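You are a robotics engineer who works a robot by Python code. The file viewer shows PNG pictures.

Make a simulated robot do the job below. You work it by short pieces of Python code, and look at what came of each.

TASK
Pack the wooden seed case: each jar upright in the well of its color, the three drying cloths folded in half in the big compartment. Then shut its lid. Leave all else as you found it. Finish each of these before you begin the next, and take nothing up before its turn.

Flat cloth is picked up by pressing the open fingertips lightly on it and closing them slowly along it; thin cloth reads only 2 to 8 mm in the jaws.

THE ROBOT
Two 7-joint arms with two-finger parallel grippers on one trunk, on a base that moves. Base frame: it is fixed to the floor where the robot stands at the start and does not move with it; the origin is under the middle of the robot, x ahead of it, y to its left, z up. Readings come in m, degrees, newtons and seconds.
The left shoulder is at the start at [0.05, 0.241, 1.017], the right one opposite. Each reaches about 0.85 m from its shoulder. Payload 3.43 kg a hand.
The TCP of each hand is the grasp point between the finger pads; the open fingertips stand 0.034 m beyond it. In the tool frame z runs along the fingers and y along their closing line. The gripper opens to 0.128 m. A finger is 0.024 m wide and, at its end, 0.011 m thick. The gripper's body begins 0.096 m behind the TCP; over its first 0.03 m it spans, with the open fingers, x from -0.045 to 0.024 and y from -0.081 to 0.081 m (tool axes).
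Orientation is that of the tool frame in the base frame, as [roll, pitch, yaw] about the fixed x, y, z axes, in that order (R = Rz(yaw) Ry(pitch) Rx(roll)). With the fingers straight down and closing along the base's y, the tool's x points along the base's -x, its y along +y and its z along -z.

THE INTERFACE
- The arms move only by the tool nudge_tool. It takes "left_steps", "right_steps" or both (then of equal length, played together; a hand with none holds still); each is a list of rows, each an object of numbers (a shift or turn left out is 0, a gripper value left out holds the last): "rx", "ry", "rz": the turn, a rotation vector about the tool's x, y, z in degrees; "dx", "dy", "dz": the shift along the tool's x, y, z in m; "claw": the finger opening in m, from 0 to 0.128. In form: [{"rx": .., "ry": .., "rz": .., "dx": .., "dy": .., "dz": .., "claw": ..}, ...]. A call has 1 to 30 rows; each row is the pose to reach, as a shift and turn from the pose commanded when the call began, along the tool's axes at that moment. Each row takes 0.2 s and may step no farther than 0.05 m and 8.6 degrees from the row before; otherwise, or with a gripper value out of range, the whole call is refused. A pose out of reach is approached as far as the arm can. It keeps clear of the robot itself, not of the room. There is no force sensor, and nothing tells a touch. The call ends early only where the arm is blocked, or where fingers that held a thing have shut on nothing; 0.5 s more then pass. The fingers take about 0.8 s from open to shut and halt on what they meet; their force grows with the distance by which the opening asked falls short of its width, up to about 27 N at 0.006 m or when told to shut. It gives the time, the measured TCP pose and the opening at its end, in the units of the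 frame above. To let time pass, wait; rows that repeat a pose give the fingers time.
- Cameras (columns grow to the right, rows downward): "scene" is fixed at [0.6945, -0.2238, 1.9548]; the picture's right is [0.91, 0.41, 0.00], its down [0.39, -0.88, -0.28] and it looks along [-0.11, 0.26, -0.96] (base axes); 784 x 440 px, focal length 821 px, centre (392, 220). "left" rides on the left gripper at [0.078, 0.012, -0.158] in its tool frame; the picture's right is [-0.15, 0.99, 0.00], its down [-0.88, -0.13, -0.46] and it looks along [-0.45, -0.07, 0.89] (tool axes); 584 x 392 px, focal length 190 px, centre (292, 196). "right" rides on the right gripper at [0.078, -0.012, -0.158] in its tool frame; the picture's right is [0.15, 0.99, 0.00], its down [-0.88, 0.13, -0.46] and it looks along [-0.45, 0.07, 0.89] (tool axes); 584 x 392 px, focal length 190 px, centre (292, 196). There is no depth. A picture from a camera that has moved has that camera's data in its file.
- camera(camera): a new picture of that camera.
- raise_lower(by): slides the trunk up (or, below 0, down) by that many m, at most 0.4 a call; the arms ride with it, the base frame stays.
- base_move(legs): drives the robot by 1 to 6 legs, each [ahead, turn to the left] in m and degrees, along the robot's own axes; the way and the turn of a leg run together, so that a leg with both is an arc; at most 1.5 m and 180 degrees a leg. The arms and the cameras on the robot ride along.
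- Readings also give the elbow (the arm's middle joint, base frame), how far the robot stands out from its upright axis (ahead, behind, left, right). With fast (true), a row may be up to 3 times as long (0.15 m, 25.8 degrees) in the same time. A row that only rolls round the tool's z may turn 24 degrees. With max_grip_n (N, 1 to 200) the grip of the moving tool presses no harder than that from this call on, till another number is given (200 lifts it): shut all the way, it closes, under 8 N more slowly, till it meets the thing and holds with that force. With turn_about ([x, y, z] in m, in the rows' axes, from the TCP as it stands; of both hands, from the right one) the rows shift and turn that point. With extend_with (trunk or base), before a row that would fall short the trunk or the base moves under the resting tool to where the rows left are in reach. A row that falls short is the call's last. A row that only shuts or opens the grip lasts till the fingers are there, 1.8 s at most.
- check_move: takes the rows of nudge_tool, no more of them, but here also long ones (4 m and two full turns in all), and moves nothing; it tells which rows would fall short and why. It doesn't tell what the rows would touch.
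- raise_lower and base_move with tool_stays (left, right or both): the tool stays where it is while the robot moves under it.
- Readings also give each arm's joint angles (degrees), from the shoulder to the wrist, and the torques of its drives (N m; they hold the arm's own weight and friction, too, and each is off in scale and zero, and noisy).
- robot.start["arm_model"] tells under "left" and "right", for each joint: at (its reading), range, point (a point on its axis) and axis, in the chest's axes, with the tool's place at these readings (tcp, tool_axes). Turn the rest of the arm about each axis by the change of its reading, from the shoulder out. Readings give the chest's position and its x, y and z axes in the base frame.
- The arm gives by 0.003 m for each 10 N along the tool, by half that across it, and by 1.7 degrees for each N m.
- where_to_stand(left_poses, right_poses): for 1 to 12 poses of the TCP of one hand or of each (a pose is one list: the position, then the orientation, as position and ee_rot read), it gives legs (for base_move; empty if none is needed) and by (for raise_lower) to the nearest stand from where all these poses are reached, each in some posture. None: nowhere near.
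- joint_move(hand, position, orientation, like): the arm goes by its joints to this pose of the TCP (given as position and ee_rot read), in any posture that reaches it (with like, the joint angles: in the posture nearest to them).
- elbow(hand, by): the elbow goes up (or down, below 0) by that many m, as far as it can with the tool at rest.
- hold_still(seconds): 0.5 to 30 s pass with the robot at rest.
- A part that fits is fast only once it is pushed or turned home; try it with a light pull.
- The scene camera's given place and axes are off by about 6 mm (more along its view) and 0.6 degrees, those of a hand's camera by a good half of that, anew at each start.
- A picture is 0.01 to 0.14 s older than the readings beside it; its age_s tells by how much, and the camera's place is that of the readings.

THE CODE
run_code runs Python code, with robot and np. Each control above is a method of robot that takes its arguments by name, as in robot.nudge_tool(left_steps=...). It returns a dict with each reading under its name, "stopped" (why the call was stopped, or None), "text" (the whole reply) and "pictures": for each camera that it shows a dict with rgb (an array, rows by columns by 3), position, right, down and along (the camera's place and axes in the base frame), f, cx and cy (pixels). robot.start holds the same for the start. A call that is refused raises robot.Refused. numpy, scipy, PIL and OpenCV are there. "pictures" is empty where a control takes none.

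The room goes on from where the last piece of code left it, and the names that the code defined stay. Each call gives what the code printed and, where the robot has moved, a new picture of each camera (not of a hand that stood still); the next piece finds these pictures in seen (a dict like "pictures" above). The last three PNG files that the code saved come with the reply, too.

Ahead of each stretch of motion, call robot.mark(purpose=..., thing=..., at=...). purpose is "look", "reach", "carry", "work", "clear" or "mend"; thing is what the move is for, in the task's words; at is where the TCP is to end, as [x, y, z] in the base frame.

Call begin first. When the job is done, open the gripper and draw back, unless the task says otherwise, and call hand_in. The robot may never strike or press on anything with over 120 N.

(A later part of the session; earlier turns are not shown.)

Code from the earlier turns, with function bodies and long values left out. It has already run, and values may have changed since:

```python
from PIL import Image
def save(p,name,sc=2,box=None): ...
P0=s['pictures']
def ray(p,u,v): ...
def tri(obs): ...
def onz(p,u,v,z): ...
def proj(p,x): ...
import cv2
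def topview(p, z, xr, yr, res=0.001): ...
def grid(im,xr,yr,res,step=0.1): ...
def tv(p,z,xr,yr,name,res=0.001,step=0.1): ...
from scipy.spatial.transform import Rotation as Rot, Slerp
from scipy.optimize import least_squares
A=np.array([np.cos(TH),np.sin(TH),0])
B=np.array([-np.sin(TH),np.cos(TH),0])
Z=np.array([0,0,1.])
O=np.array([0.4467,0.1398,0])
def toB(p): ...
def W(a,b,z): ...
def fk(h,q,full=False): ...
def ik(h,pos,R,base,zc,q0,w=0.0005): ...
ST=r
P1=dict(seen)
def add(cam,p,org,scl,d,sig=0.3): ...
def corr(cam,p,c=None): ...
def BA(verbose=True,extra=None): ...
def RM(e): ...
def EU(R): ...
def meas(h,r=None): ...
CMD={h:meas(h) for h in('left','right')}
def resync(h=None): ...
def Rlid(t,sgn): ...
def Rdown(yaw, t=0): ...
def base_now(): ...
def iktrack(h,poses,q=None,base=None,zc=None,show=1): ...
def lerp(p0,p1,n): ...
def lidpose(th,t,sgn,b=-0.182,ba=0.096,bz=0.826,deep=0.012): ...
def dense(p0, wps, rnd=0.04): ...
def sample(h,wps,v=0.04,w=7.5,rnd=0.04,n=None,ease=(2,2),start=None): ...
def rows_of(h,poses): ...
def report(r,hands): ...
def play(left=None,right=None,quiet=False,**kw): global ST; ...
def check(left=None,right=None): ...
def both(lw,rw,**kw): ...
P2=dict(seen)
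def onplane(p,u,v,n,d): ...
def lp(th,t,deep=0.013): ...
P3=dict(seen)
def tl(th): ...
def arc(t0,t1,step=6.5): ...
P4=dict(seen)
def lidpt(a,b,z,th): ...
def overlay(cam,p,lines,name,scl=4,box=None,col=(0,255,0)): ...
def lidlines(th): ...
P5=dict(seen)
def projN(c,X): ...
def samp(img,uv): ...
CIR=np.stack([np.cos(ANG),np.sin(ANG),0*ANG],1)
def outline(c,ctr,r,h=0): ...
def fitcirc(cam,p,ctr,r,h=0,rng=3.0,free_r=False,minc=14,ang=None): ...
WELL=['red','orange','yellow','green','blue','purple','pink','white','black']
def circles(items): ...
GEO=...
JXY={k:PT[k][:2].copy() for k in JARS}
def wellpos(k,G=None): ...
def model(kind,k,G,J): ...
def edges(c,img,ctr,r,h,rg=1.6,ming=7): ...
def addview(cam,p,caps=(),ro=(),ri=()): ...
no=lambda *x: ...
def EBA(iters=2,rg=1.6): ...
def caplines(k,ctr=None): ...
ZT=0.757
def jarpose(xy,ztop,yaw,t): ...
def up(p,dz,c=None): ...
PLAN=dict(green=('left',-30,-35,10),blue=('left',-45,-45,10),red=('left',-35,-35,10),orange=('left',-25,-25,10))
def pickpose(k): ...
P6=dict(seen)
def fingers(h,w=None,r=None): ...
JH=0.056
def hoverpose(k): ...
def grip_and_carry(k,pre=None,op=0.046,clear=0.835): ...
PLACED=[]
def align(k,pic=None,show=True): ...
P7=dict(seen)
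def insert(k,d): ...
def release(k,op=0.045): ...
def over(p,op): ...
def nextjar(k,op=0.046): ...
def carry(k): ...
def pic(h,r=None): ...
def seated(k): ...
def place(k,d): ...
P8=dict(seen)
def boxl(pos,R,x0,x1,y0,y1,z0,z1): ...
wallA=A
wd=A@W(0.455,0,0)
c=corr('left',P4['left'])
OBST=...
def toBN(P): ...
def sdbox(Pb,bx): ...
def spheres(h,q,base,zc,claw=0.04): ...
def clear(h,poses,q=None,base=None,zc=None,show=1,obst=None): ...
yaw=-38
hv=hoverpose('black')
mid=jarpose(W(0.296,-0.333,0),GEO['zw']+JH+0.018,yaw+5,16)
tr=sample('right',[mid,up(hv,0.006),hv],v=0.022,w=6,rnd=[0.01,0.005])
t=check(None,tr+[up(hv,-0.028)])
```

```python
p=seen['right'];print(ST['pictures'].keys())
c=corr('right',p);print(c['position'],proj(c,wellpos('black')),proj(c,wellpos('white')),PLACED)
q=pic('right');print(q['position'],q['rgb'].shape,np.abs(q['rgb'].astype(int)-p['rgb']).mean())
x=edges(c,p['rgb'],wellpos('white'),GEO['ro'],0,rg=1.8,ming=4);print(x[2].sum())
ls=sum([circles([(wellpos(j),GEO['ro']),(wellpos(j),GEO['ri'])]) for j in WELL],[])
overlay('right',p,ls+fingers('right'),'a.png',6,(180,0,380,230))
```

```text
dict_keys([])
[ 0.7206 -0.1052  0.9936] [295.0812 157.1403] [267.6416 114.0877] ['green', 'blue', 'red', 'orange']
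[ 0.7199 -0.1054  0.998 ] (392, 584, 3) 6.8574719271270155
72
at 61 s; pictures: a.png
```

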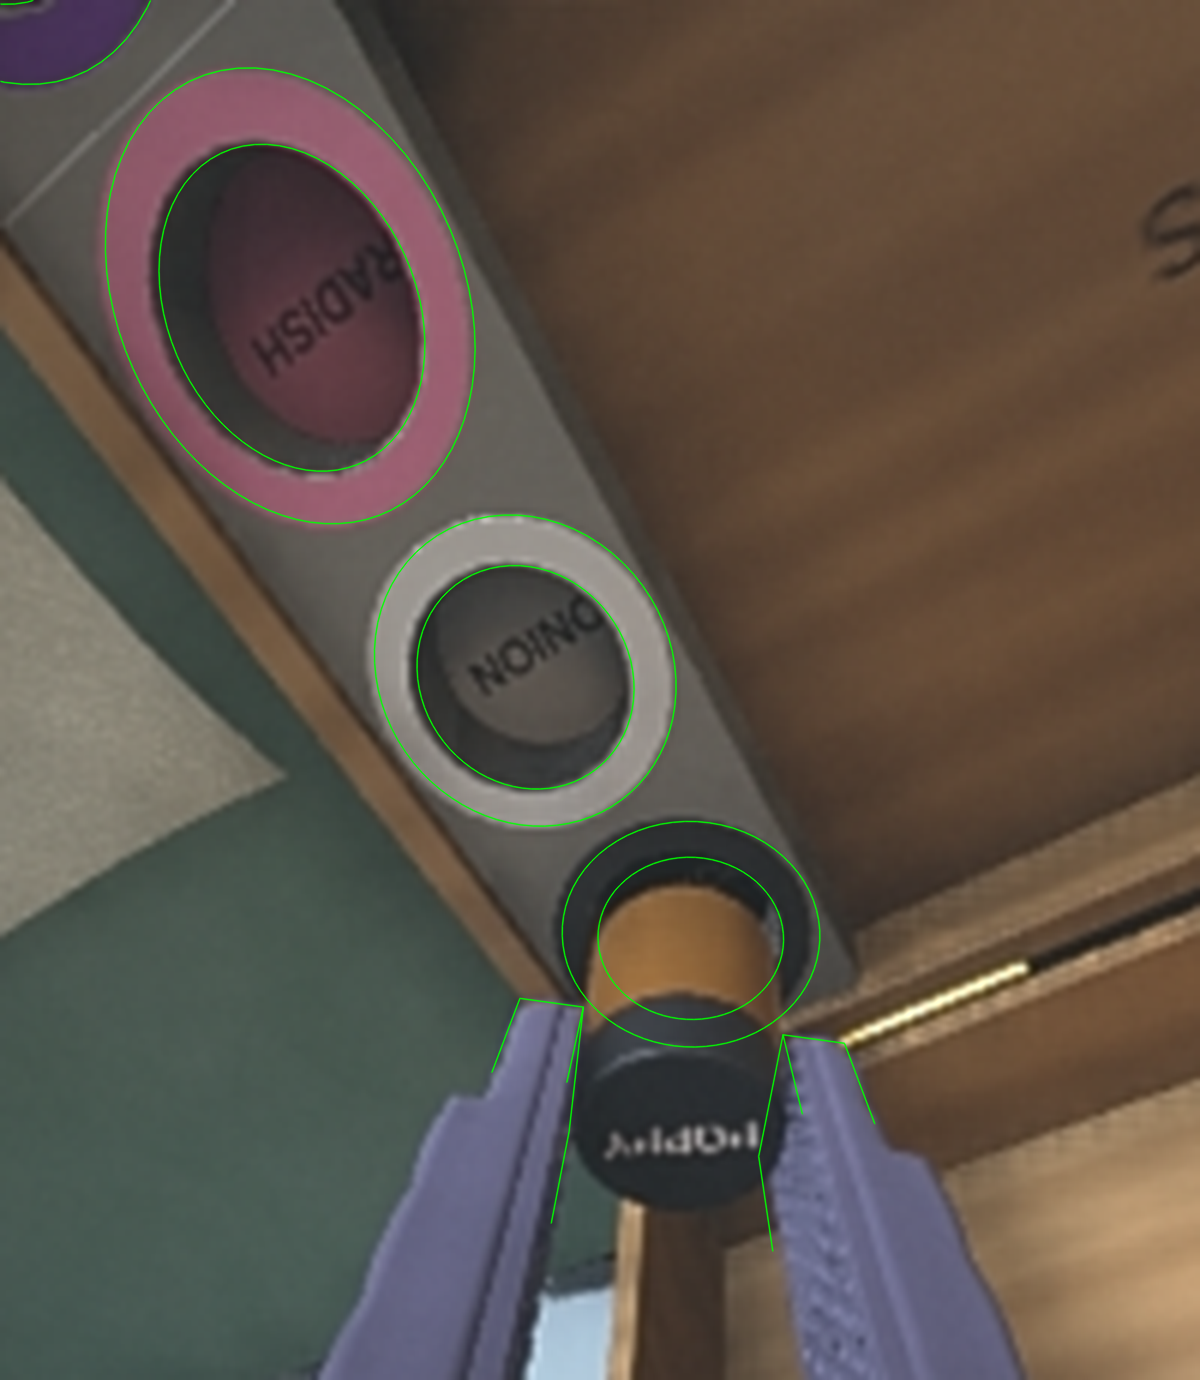

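```python
_align=align
def align(k,p=None):
    global PLACED
    h=PLAN[k][0];p=p or seen[h];c=corr(h,p);keep=list(PLACED)
    PLACED=[j for j in keep if (wellpos(j)+Z*0.031-c['position'])@c['along']>0.06]
    try: return _align(k,p)
    finally: PLACED=keep
d=align('black',q)
```

```text
black well shift mm [-0.29 -0.94] pts {('pink', 'ro'): 70, ('pink', 'ri'): 72, ('white', 'ro'): 72, ('white', 'ri'): 72, ('black', 'ro'): 48, ('black', 'ri'): 26}
cap - nominal mm [0.08 1.17 0.  ] tool [ 0.51  1.04 -0.15] 61 0.22
move mm [ 0.28 -0.96  0.  ] tool [-0.71 -0.68  0.2 ]
at 61 s; pictures: al.png
```

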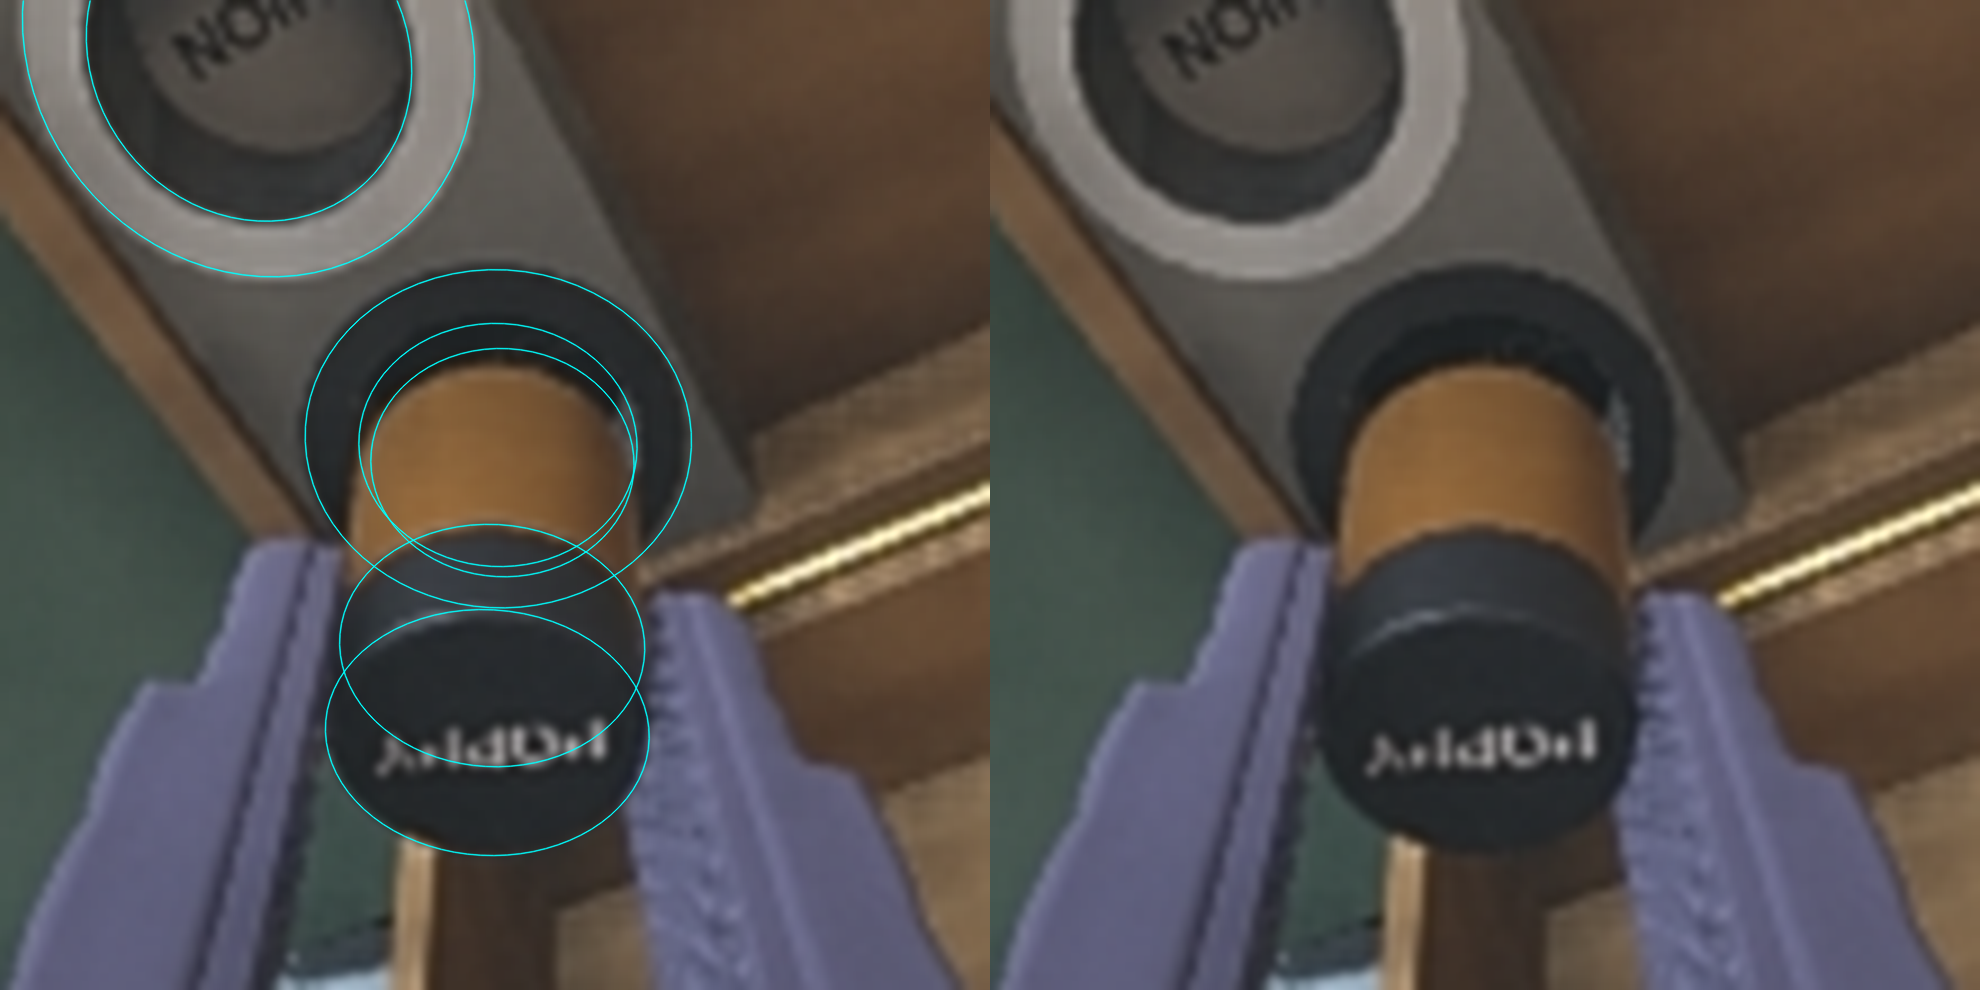

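```python
PLAN.update(white=('right',0,-8,28),pink=('right',28,5,18),purple=('right',15,5,14),yellow=('right',5,18,12))
seat=up(hoverpose('black'),-0.028,0.045)
g=pickpose('white')
way=[(np.r_[seat[0][:2],0.872],seat[1],0.045),(W(0.21,-0.322,0.878),Rdown(-25,24),0.046),over(g,.046),g+(.046,)]
tr=sample('right',way,rnd=[0.012,0.04,0.016],ease=(2,3),start=seat)
res,_=clear('right',tr,show=2);q=res[-1][0]
for k in('white','pink','purple','yellow'):
    g=pickpose(k);hv=hoverpose(k);dz=0.843-ZT
    t2=sample('right',[up(g,dz),(np.r_[hv[0][:2],g[0][2]+dz],hv[1]),hv],rnd=[0.018,0.015],ease=(2,3),start=g+(0,))
    print(k);res,_=clear('right',t2,q=q,show=0);print(check(None,t2))
```

```text
0 [ 108.    7. -121.   46.  -72.   76. -115.] ikerr 0.0 bracket 0.023
2 [ 116.   16. -122.   68.  -75.   73. -107.] ikerr 0.0 shelf 0.041
4 [ 125.   25. -123.   96.  -83.   69.  -96.] ikerr 0.0 shelf 0.088
6 [ 131.   33. -123.  117.  -89.   66.  -94.] ikerr 0.0 shelf 0.15
8 [ 136.   41. -122.  134.  -94.   64.  -96.] ikerr 0.0 shelf 0.206
10 [ 130.   40. -126.  137. -104.   61.  -89.] ikerr 0.0 shelf 0.235
11 [ 129.   40. -126.  137. -107.   61.  -88.] ikerr 0.0 shelf 0.241
right worst {'shelf': (0.026, 1), 'bracket': (0.023, 0), 'wall': (0.075, 0), 'lidR': (0.034, 0), 'lidT': (0.035, 1), 'lidB': (0.035, 0)} max ikerr 0.0
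white
right worst {'shelf': (0.042, 8), 'bracket': (0.053, 8)} max ikerr 0.0
every row is in reach
pink
right worst {'shelf': (0.044, 10), 'bracket': (0.077, 10)} max ikerr 0.0
every row is in reach
purple
right worst {} max ikerr 0.0
every row is in reach
yellow
right worst {} max ikerr 0.0
every row is in reach
at 61 s; pictures: scene
```

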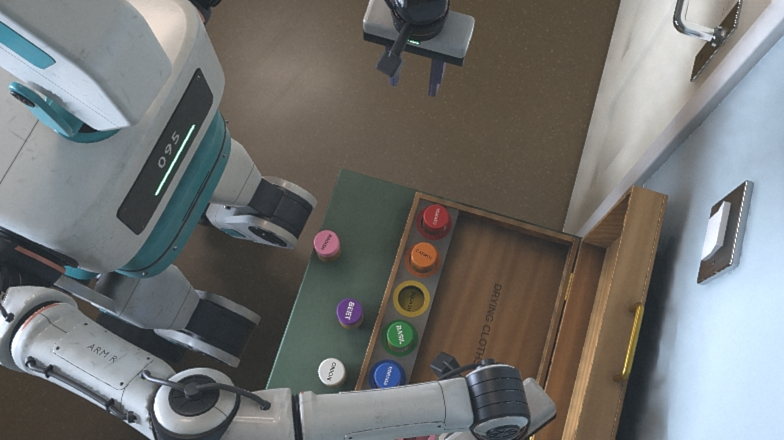

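```python
robot.mark(purpose="carry",thing="black jar",at=list(seat[0]))
if place('black',d):
    g=pickpose('white');seat=CMD['right']
    robot.mark(purpose="reach",thing="white jar",at=list(g[0]))
    way=[(np.r_[seat[0][:2],0.873],seat[1],0.045),(W(0.21,-0.322,0.878),Rdown(-25,24),0.046),over(g,.046),g+(.046,)]
    tr=sample('right',way,rnd=[0.012,0.04,0.016],ease=(2,3),v=0.036)
    r=play(right=tr+[g+(0.0,)],max_grip_n=14)
    if not r['stopped'] and 0.030<r['right_gripper_width']<0.039 and carry('white'): d=align('white',pic('right'))
```

```text
right B [ 0.3399 -0.341   0.8388] err mm [-1.1 -0.6 -0.5] deg [ 0.1  0.1 -0. ] w 0.0352 q [106.8, 7.7, -120.9, 46.6, -72.6, 75.2, -114.4]
t 62.2 stopped None chest [0.1599, -0.0001, 1.0162]
seated? cap off [0.08 1.19 0.  ] 54 z err -0.46
right B [ 0.0802 -0.2989  0.8254] err mm [-1.1 -0.4 -0.4] deg [-0.1 -0.  -0.1] w 0.0352 q [129.6, 39.5, -126.7, 137.7, -106.8, 60.6, -87.1]
t 67.1 stopped None chest [0.1599, -0.0001, 1.0157]
right B [ 0.2747 -0.3427  0.8633] err mm [-0.9 -1.  -1.2] deg [-0.2  0.   0.2] w 0.0352 q [120.6, 29.1, -123.6, 92.1, -88.8, 58.1, -117.6]
t 69.7 stopped None chest [0.1599, -0.0001, 1.016]
white well shift mm [-0.35 -0.72] pts {('purple', 'ro'): 42, ('purple', 'ri'): 44, ('pink', 'ro'): 68, ('pink', 'ri'): 72, ('white', 'ro'): 49, ('white', 'ri'): 29}
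cap - nominal mm [2.51 0.79 0.  ] tool [-2.21  0.81  1.17] 56 0.21
move mm [-1.91 -0.44  0.  ] tool [ 1.68 -0.46 -0.89]
at 70 s; pictures: scene, right, al.png
```

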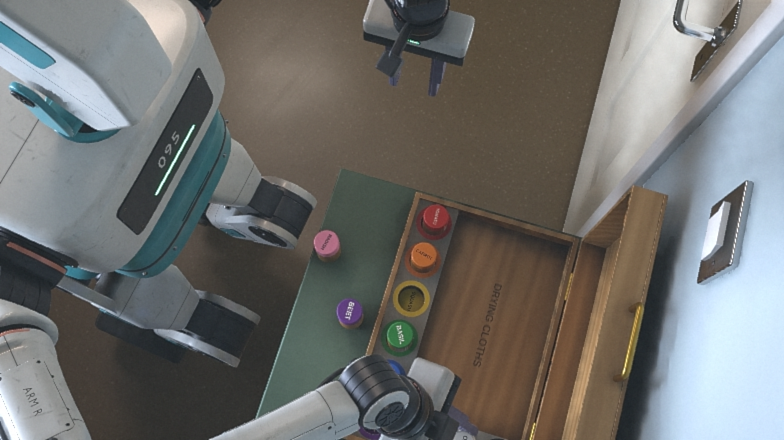

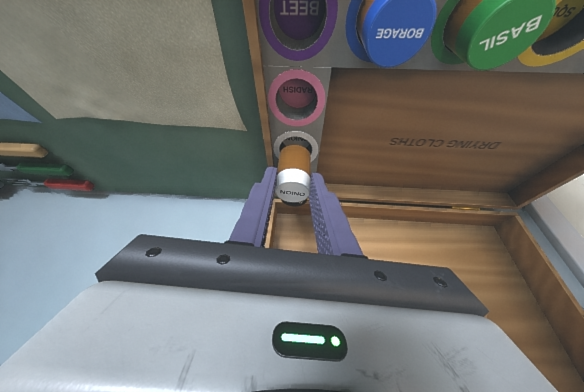

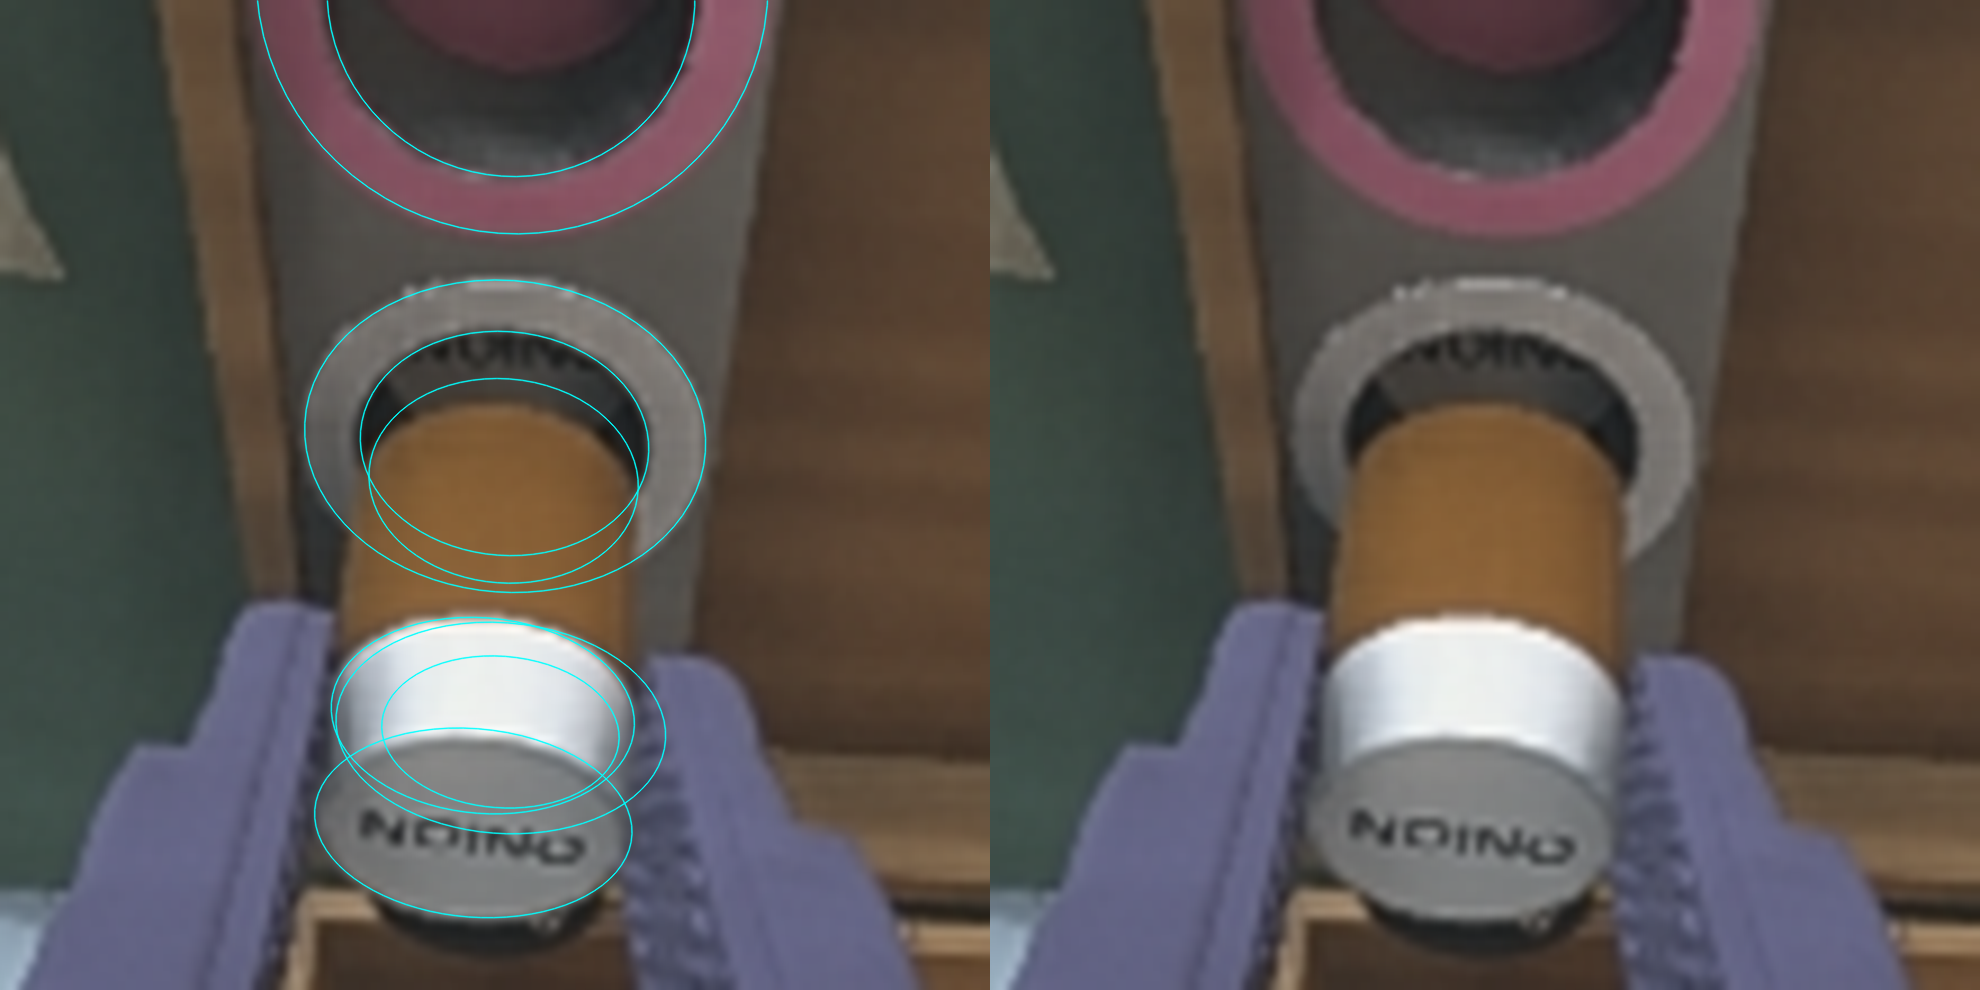

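```python
P9=dict(seen)
def footedges(cam,p,xy,zb,r=0.0175):
    c=corr(cam,p);ctr=np.r_[xy,zb];x=edges(c,p['rgb'],ctr,r,0,rg=2.5,ming=5)
    v=c['position']-ctr;v[2]=0;v/=np.linalg.norm(v)
    return c,x[0],x[1],x[2]&(CIR@v>0.15)
FD=[]
for cam,p,ks in[('left',P3['left'],['white','orange','purple']),('left',P2['left'],['white','orange','purple','pink']),('left',P6['left'],['green','orange']),('left',P7['left'],['white','black','yellow']),('right',P5['right'],['yellow','white','black','purple','orange']),('left',P1['left'],['black','white','yellow']),('right',P0['right'],['black','orange','white','yellow'])]:
    for k in ks: FD.append((k,)+footedges(cam,p,JXY[k],0.759))
def f(x): return np.concatenate([((outline(c,np.r_[JXY[k],x[0]],x[1])-e)*n).sum(1)[ok] for k,c,e,n,ok in FD])
res=least_squares(f,[0.759,0.0175],loss='cauchy',f_scale=0.3,x_scale=1e-3);print(res.x,len(res.fun),np.median(np.abs(res.fun)))
ZB,RB=res.x;JH2=GEO['ztop']-ZB;print('jar height',JH2)
def foot(k,p):
    h=PLAN[k][0];pos,R=meas(h);top=pos+0.024*R[:,2]+Z*0.008
    o=fitcirc(h,p,top,GEO['rcap'],GEO['hcap'],rng=2.5,minc=8)
    c,e,n,ok=footedges(h,p,o['ctr'][:2],top[2]-JH2,RB)
    r=least_squares(lambda x:((outline(c,np.r_[x,top[2]-JH2],RB)-e)*n).sum(1)[ok],o['ctr'][:2],loss='cauchy',f_scale=0.3,x_scale=1e-3)
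    dd=np.r_[r.x-o['ctr'][:2],0];print('foot - cap mm',np.round(dd*1000,2),ok.sum());return dd
dd=foot('white',P9['right'])
```

```text
[0.7619 0.0176] 747 0.24349988491766048
jar height 0.050720800835328705
foot - cap mm [-0.61 -0.69  0.  ] 32
at 70 s; pictures: none, as the robot has not moved
```

```python
JH=0.053;ZT=0.760
def capoff(k,p):
    h=PLAN[k][0];pos,R=meas(h);top=pos+0.024*R[:,2]+Z*0.008
    o=fitcirc(h,p,top,GEO['rcap'],GEO['hcap'],rng=3,minc=8);return (o['ctr']-top)*1000,o['n']
def place(k,d):
    h=PLAN[k][0];e0,_=capoff(k,pic(h))
    r=insert(k,d);e1,n=capoff(k,pic(h));ez=(meas(h)[0]-CMD[h][0])[2]*1000
    print('slip mm',np.round(e1-e0,2),n,'z err',round(ez,2))
    if r['stopped'] or np.linalg.norm(e1-e0)>1.5 or n<25 or ez>1.5: print('NOT SEATED');return False
    release(k);return True
g=pickpose('pink');seat=up(hoverpose('white'),-0.028,0.045)
tr=sample('right',[over(seat,.045),over(g,.046),g+(.046,)],rnd=[0.016,0.016],ease=(2,3),start=seat)
clear('right',tr,show=0);t=check(None,tr);print(t)
if 'every row' in t and place('white',d+np.array([.0003,.0003,0])) and nextjar('pink'):
    p=pic('right');d=align('pink',p);dd=foot('pink',p)
```

```text
right worst {'shelf': (0.05, 1), 'bracket': (0.056, 1)} max ikerr 0.0
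every row is in reach
right B [ 0.2733 -0.3419  0.8341] err mm [-0.8 -0.3 -0.8] deg [-0.2  0.1  0.1] w 0.0352 q [118.0, 29.0, -124.9, 93.2, -92.4, 55.6, -114.5]
t 71.2 stopped None chest [0.1599, -0.0001, 1.016]
slip mm [ 0.32 -0.07  0.  ] 65 z err -0.8
right B [ 0.0215 -0.1304  0.8268] err mm [-1.4 -0.9 -0.7] deg [0.1 0.1 0. ] w 0.0352 q [126.2, 13.0, -111.4, 127.8, -86.7, 55.0, -102.7]
t 76.2 stopped None chest [0.1599, -0.0001, 1.0157]
right B [ 0.2196 -0.3446  0.8624] err mm [-0.6 -0.9 -0.7] deg [ 0.  -0.1 -0. ] w 0.0352 q [120.5, 36.2, -119.0, 96.6, -79.2, 64.7, -136.5]
t 79.3 stopped None chest [0.1599, -0.0001, 1.0159]
pink well shift mm [-0.77 -0.5 ] pts {('blue', 'ro'): 49, ('purple', 'ro'): 72, ('purple', 'ri'): 72, ('pink', 'ro'): 48, ('pink', 'ri'): 27}
cap - nominal mm [1.99 1.25 0.  ] tool [-2.1   0.8   0.69] 60 0.21
move mm [-2.18 -0.86  0.  ] tool [ 2.2  -0.38 -0.72]
foot - cap mm [-0.56 -0.54  0.  ] 32
at 79 s; pictures: scene, right, al.png
```

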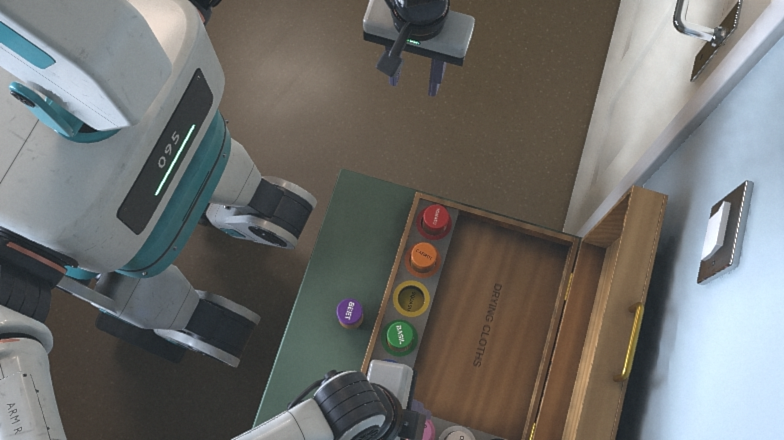

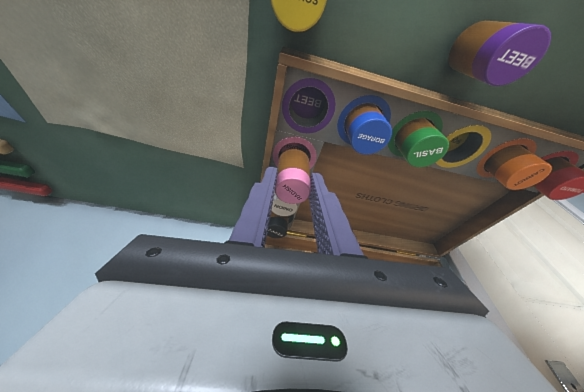

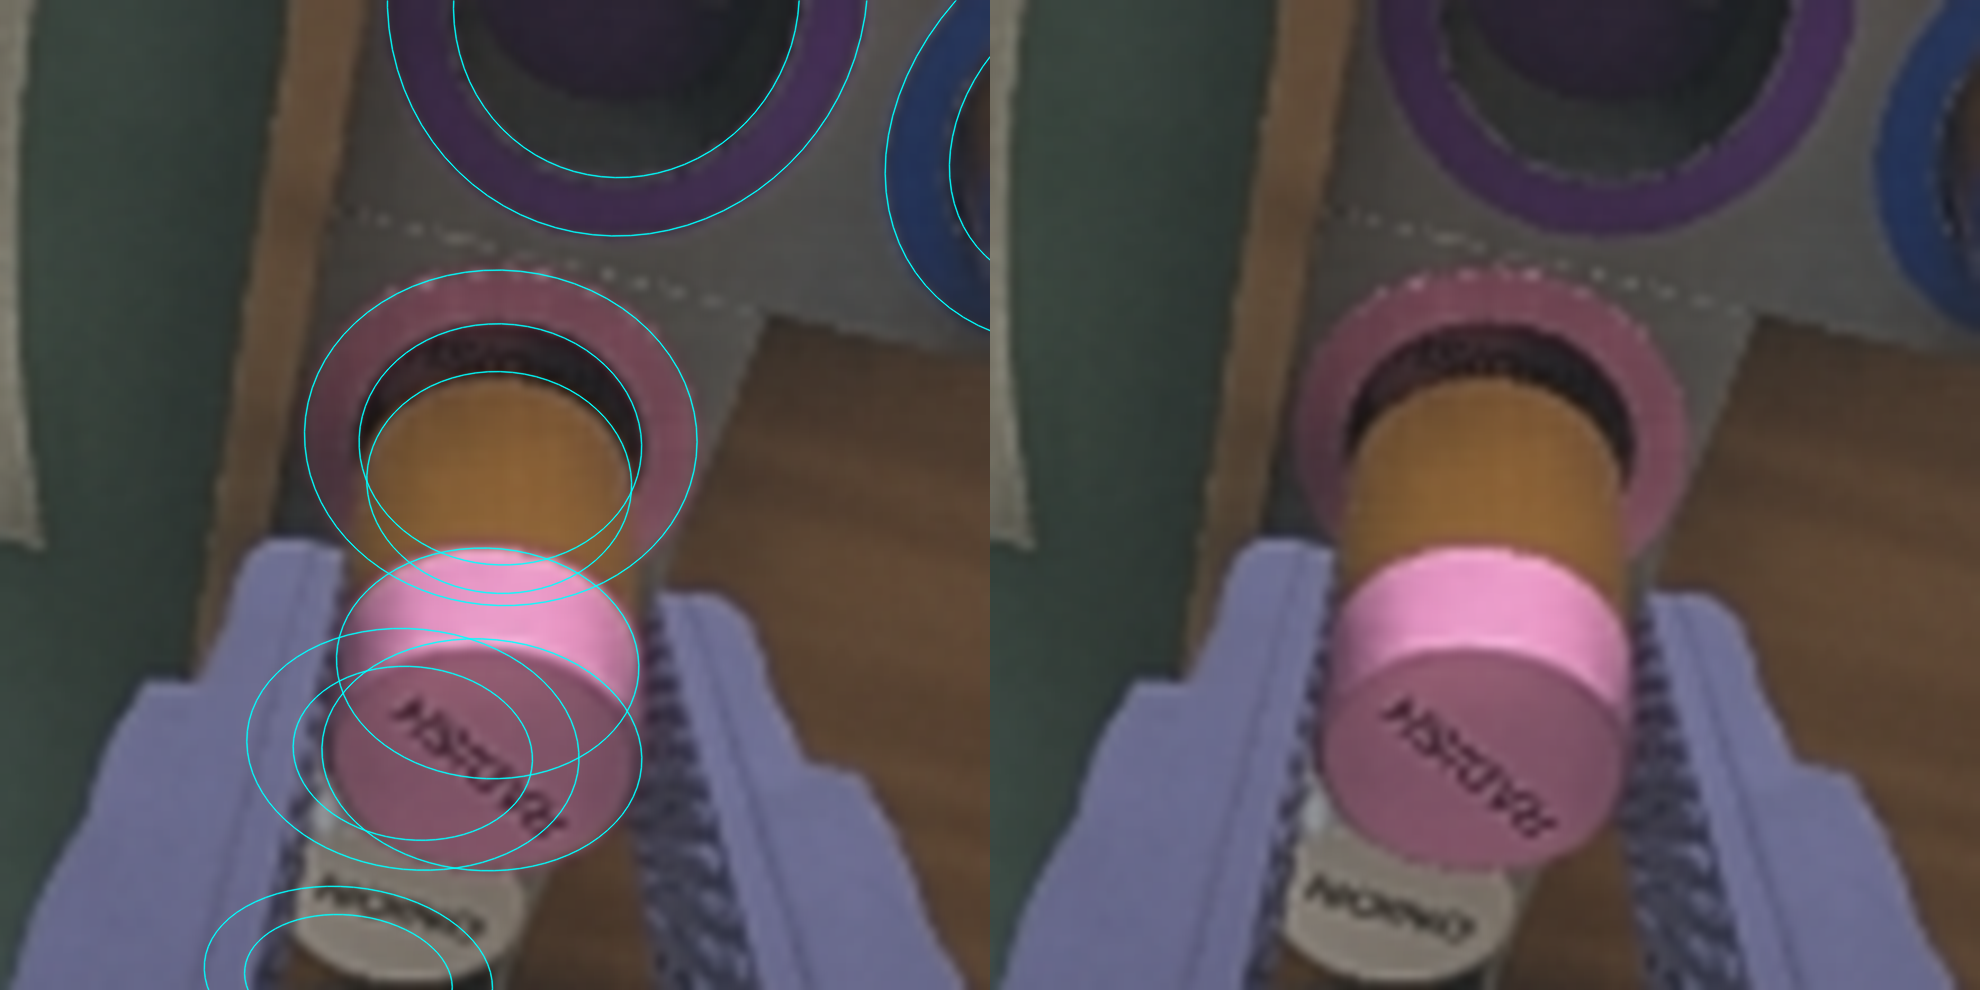

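```python
CMD['right']=(CMD['right'][0]+np.array([-.0008,-.0007,-.0007]),CMD['right'][1])  # bookkeeping offset left from the stop
if place('pink',d-dd/2) and nextjar('purple'):
    p=pic('right');d=align('purple',p);dd=foot('purple',p)
```

```text
right B [ 0.2179 -0.3448  0.8352] err mm [ 0.4 -0.  -0.2] deg [0.1 0.  0. ] w 0.0352 q [118.0, 36.4, -120.2, 97.9, -82.1, 62.1, -134.6]
t 80.6 stopped None chest [0.16, -0.0001, 1.0159]
slip mm [0.02 0.04 0.  ] 58 z err -0.17
right B [ 0.085  -0.2132  0.8279] err mm [-0.3  0.2 -0. ] deg [-0.2  0.1 -0.1] w 0.0352 q [123.3, 25.1, -116.4, 120.2, -81.6, 61.1, -112.6]
t 84.6 stopped None chest [0.1599, -0.0001, 1.0164]
right B [ 0.1626 -0.3433  0.8639] err mm [-0.2  0.2  0.3] deg [-0.2 -0.1  0.1] w 0.0352 q [123.8, 40.7, -118.8, 106.8, -77.9, 68.8, -132.0]
t 87.1 stopped None chest [0.1599, -0.0001, 1.0159]
purple well shift mm [-0.72 -0.24] pts {('green', 'ro'): 48, ('blue', 'ro'): 40, ('purple', 'ro'): 40, ('purple', 'ri'): 28}
cap - nominal mm [0.27 0.77 0.  ] tool [-0.42  0.7   0.1 ] 59 0.17
move mm [-0.81 -1.14  0.  ] tool [ 1.   -0.94 -0.25]
foot - cap mm [-0.2  -0.45  0.  ] 32
at 87 s; pictures: scene, right, al.png
```

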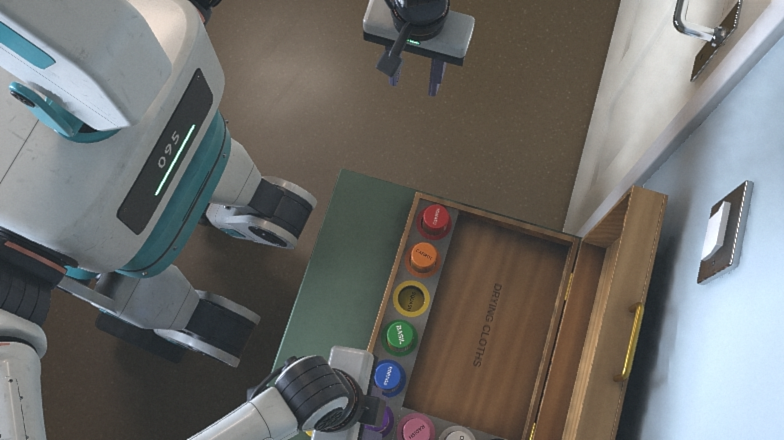

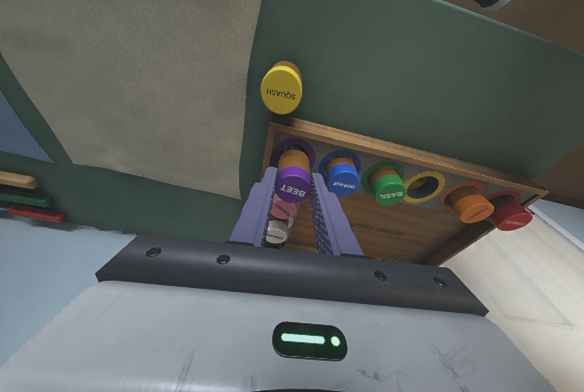

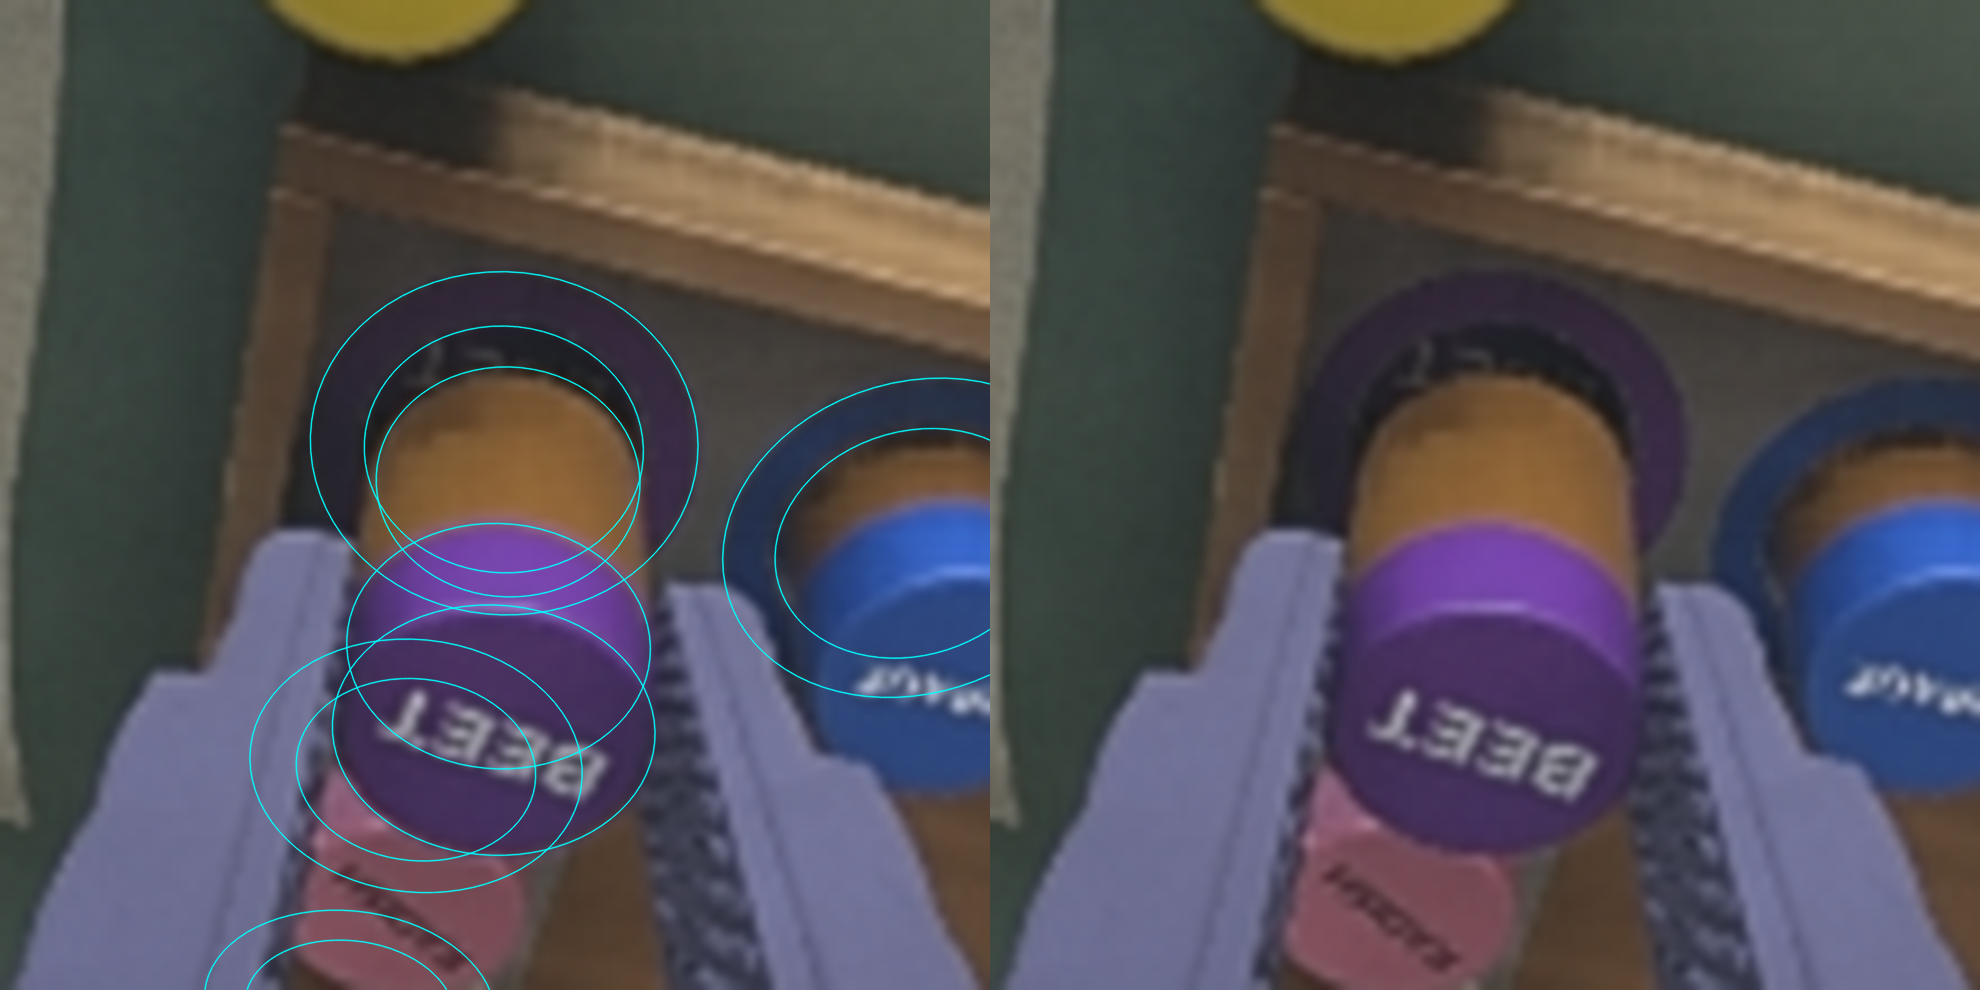

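```python
P10=dict(seen)
if place('purple',d-dd/2) and nextjar('yellow'):
    p=pic('right');d=align('yellow',p);dd=foot('yellow',p)
```

```text
right B [ 0.1621 -0.3441  0.8358] err mm [0.2 0.2 0.3] deg [-0.2 -0.1  0.1] w 0.0352 q [121.0, 40.9, -120.1, 108.0, -81.5, 66.0, -130.2]
t 88.5 stopped None chest [0.1599, -0.0001, 1.0159]
slip mm [ 0.01 -0.12  0.  ] 43 z err 0.31
right B [ 0.0898 -0.3718  0.8281] err mm [-0.  0. -0.] deg [-0.2 -0.   0.1] w 0.0352 q [125.7, 52.4, -123.1, 122.7, -83.8, 68.7, -127.2]
t 92.2 stopped None chest [0.1599, -0.0001, 1.0162]
right B [ 0.1647 -0.1661  0.8637] err mm [ 0.2  0.8 -0.1] deg [-0.2  0.2 -0. ] w 0.0352 q [119.6, 13.7, -111.5, 94.7, -70.8, 67.9, -130.6]
t 94.7 stopped None chest [0.16, -0.0001, 1.0154]
yellow well shift mm [-0.68 -0.46] pts {('red', 'ro'): 32, ('orange', 'ro'): 34, ('yellow', 'ro'): 45, ('yellow', 'ri'): 31, ('green', 'ro'): 49, ('blue', 'ro'): 50}
cap - nominal mm [-0.61  0.51  0.  ] tool [ 0.32  0.72 -0.07] 52 0.16
move mm [-0.15 -1.72  0.  ] tool [ 0.85 -1.49 -0.17]
foot - cap mm [-0.31 -0.75  0.  ] 33
at 95 s; pictures: scene, right, al.png
```

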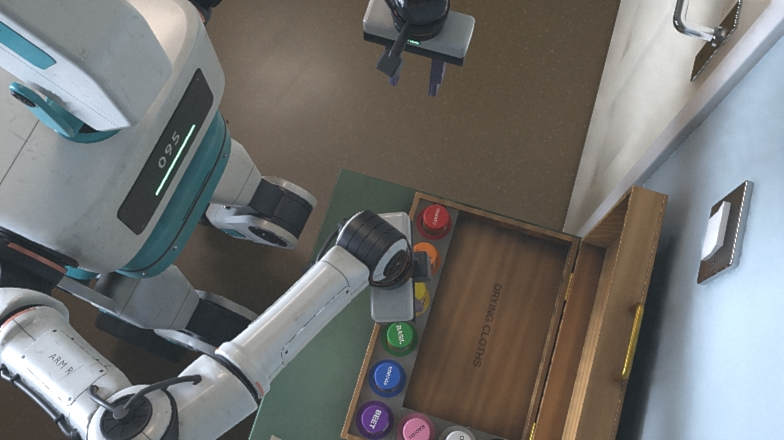

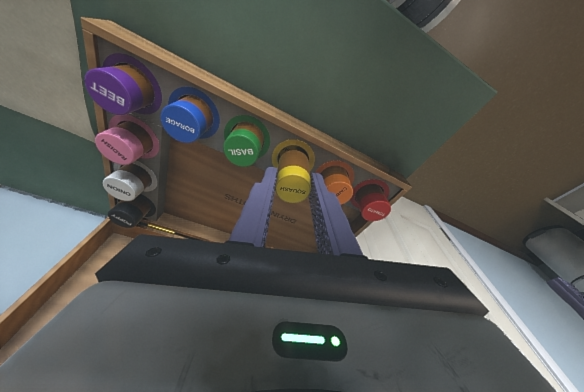

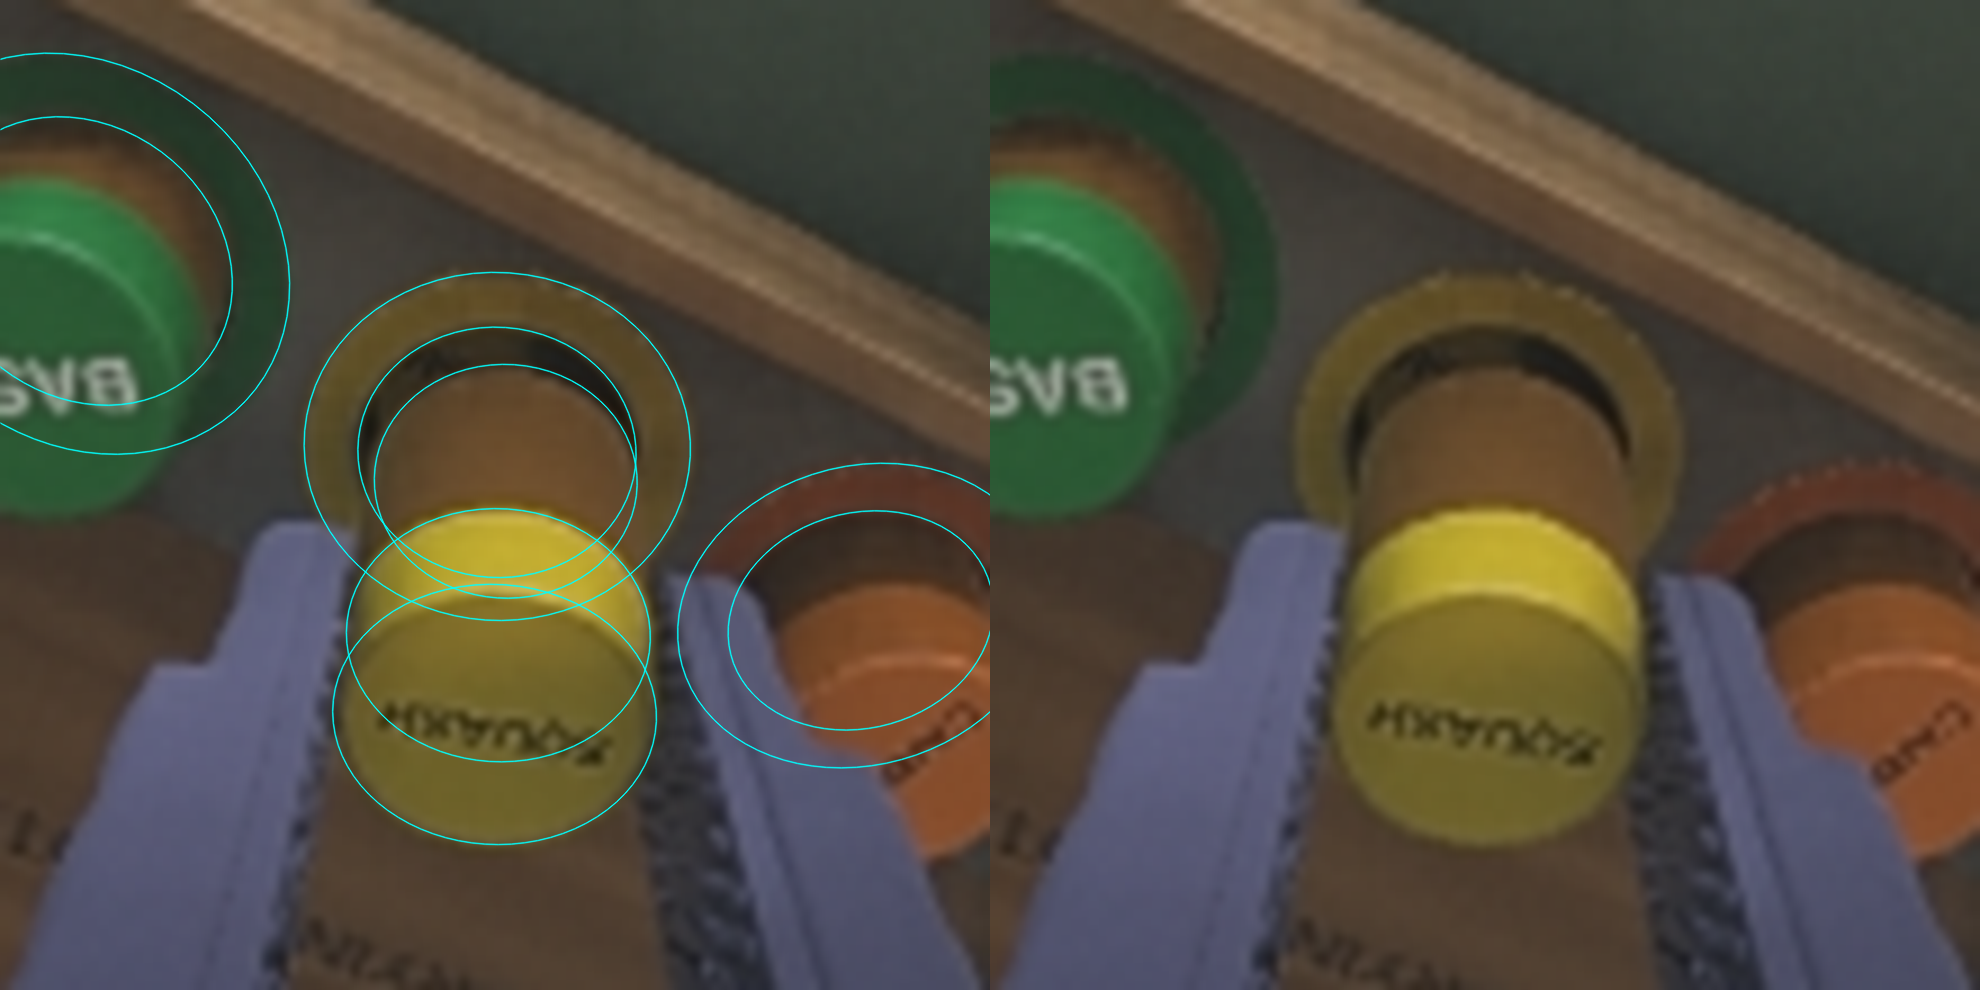

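```python
P11=dict(seen)
print(place('yellow',d-dd/2))
def tvB(cam,p,z,ar,br,res=0.0005,step=0.05,g=True):
    c=corr(cam,p);aa=np.arange(ar[1],ar[0],-res);bb=np.arange(br[1],br[0],-res)
    AA,BB=np.meshgrid(aa,bb,indexing='ij');X=O+AA[...,None]*A+BB[...,None]*B+z*Z
    D=X-c['position'];w=np.maximum(D@c['along'],1e-3)
    u=c['cx']+c['f']*(D@c['right'])/w;v=c['cy']+c['f']*(D@c['down'])/w
    im=cv2.remap(p['rgb'],(u-0.5).astype(np.float32),(v-0.5).astype(np.float32),cv2.INTER_CUBIC)
    return grid(im,ar,br,res,step) if g else im
Image.fromarray(tvB('right',P2['right'],0.762,(-0.03,0.47),(-1.27,-0.33),0.0006)).save('a.png')
Image.fromarray(tvB('right',P10['right'],0.762,(-0.03,0.47),(-0.9,-0.33),0.0006)).save('b.png')
Image.fromarray(tvB('left',P7['left'],0.762,(-0.03,0.47),(-1.33,-0.33),0.0007)).save('c.png')
```

```text
right B [ 0.1645 -0.168   0.8361] err mm [0.3 0.3 0. ] deg [-0.2  0.2 -0. ] w 0.0352 q [117.2, 13.7, -113.2, 96.0, -73.8, 65.2, -128.9]
t 96.0 stopped None chest [0.1599, -0.0001, 1.0154]
slip mm [-0.09 -0.17  0.  ] 53 z err 0.03
True
at 97 s; pictures: scene, right, a.png, b.png, c.png
```

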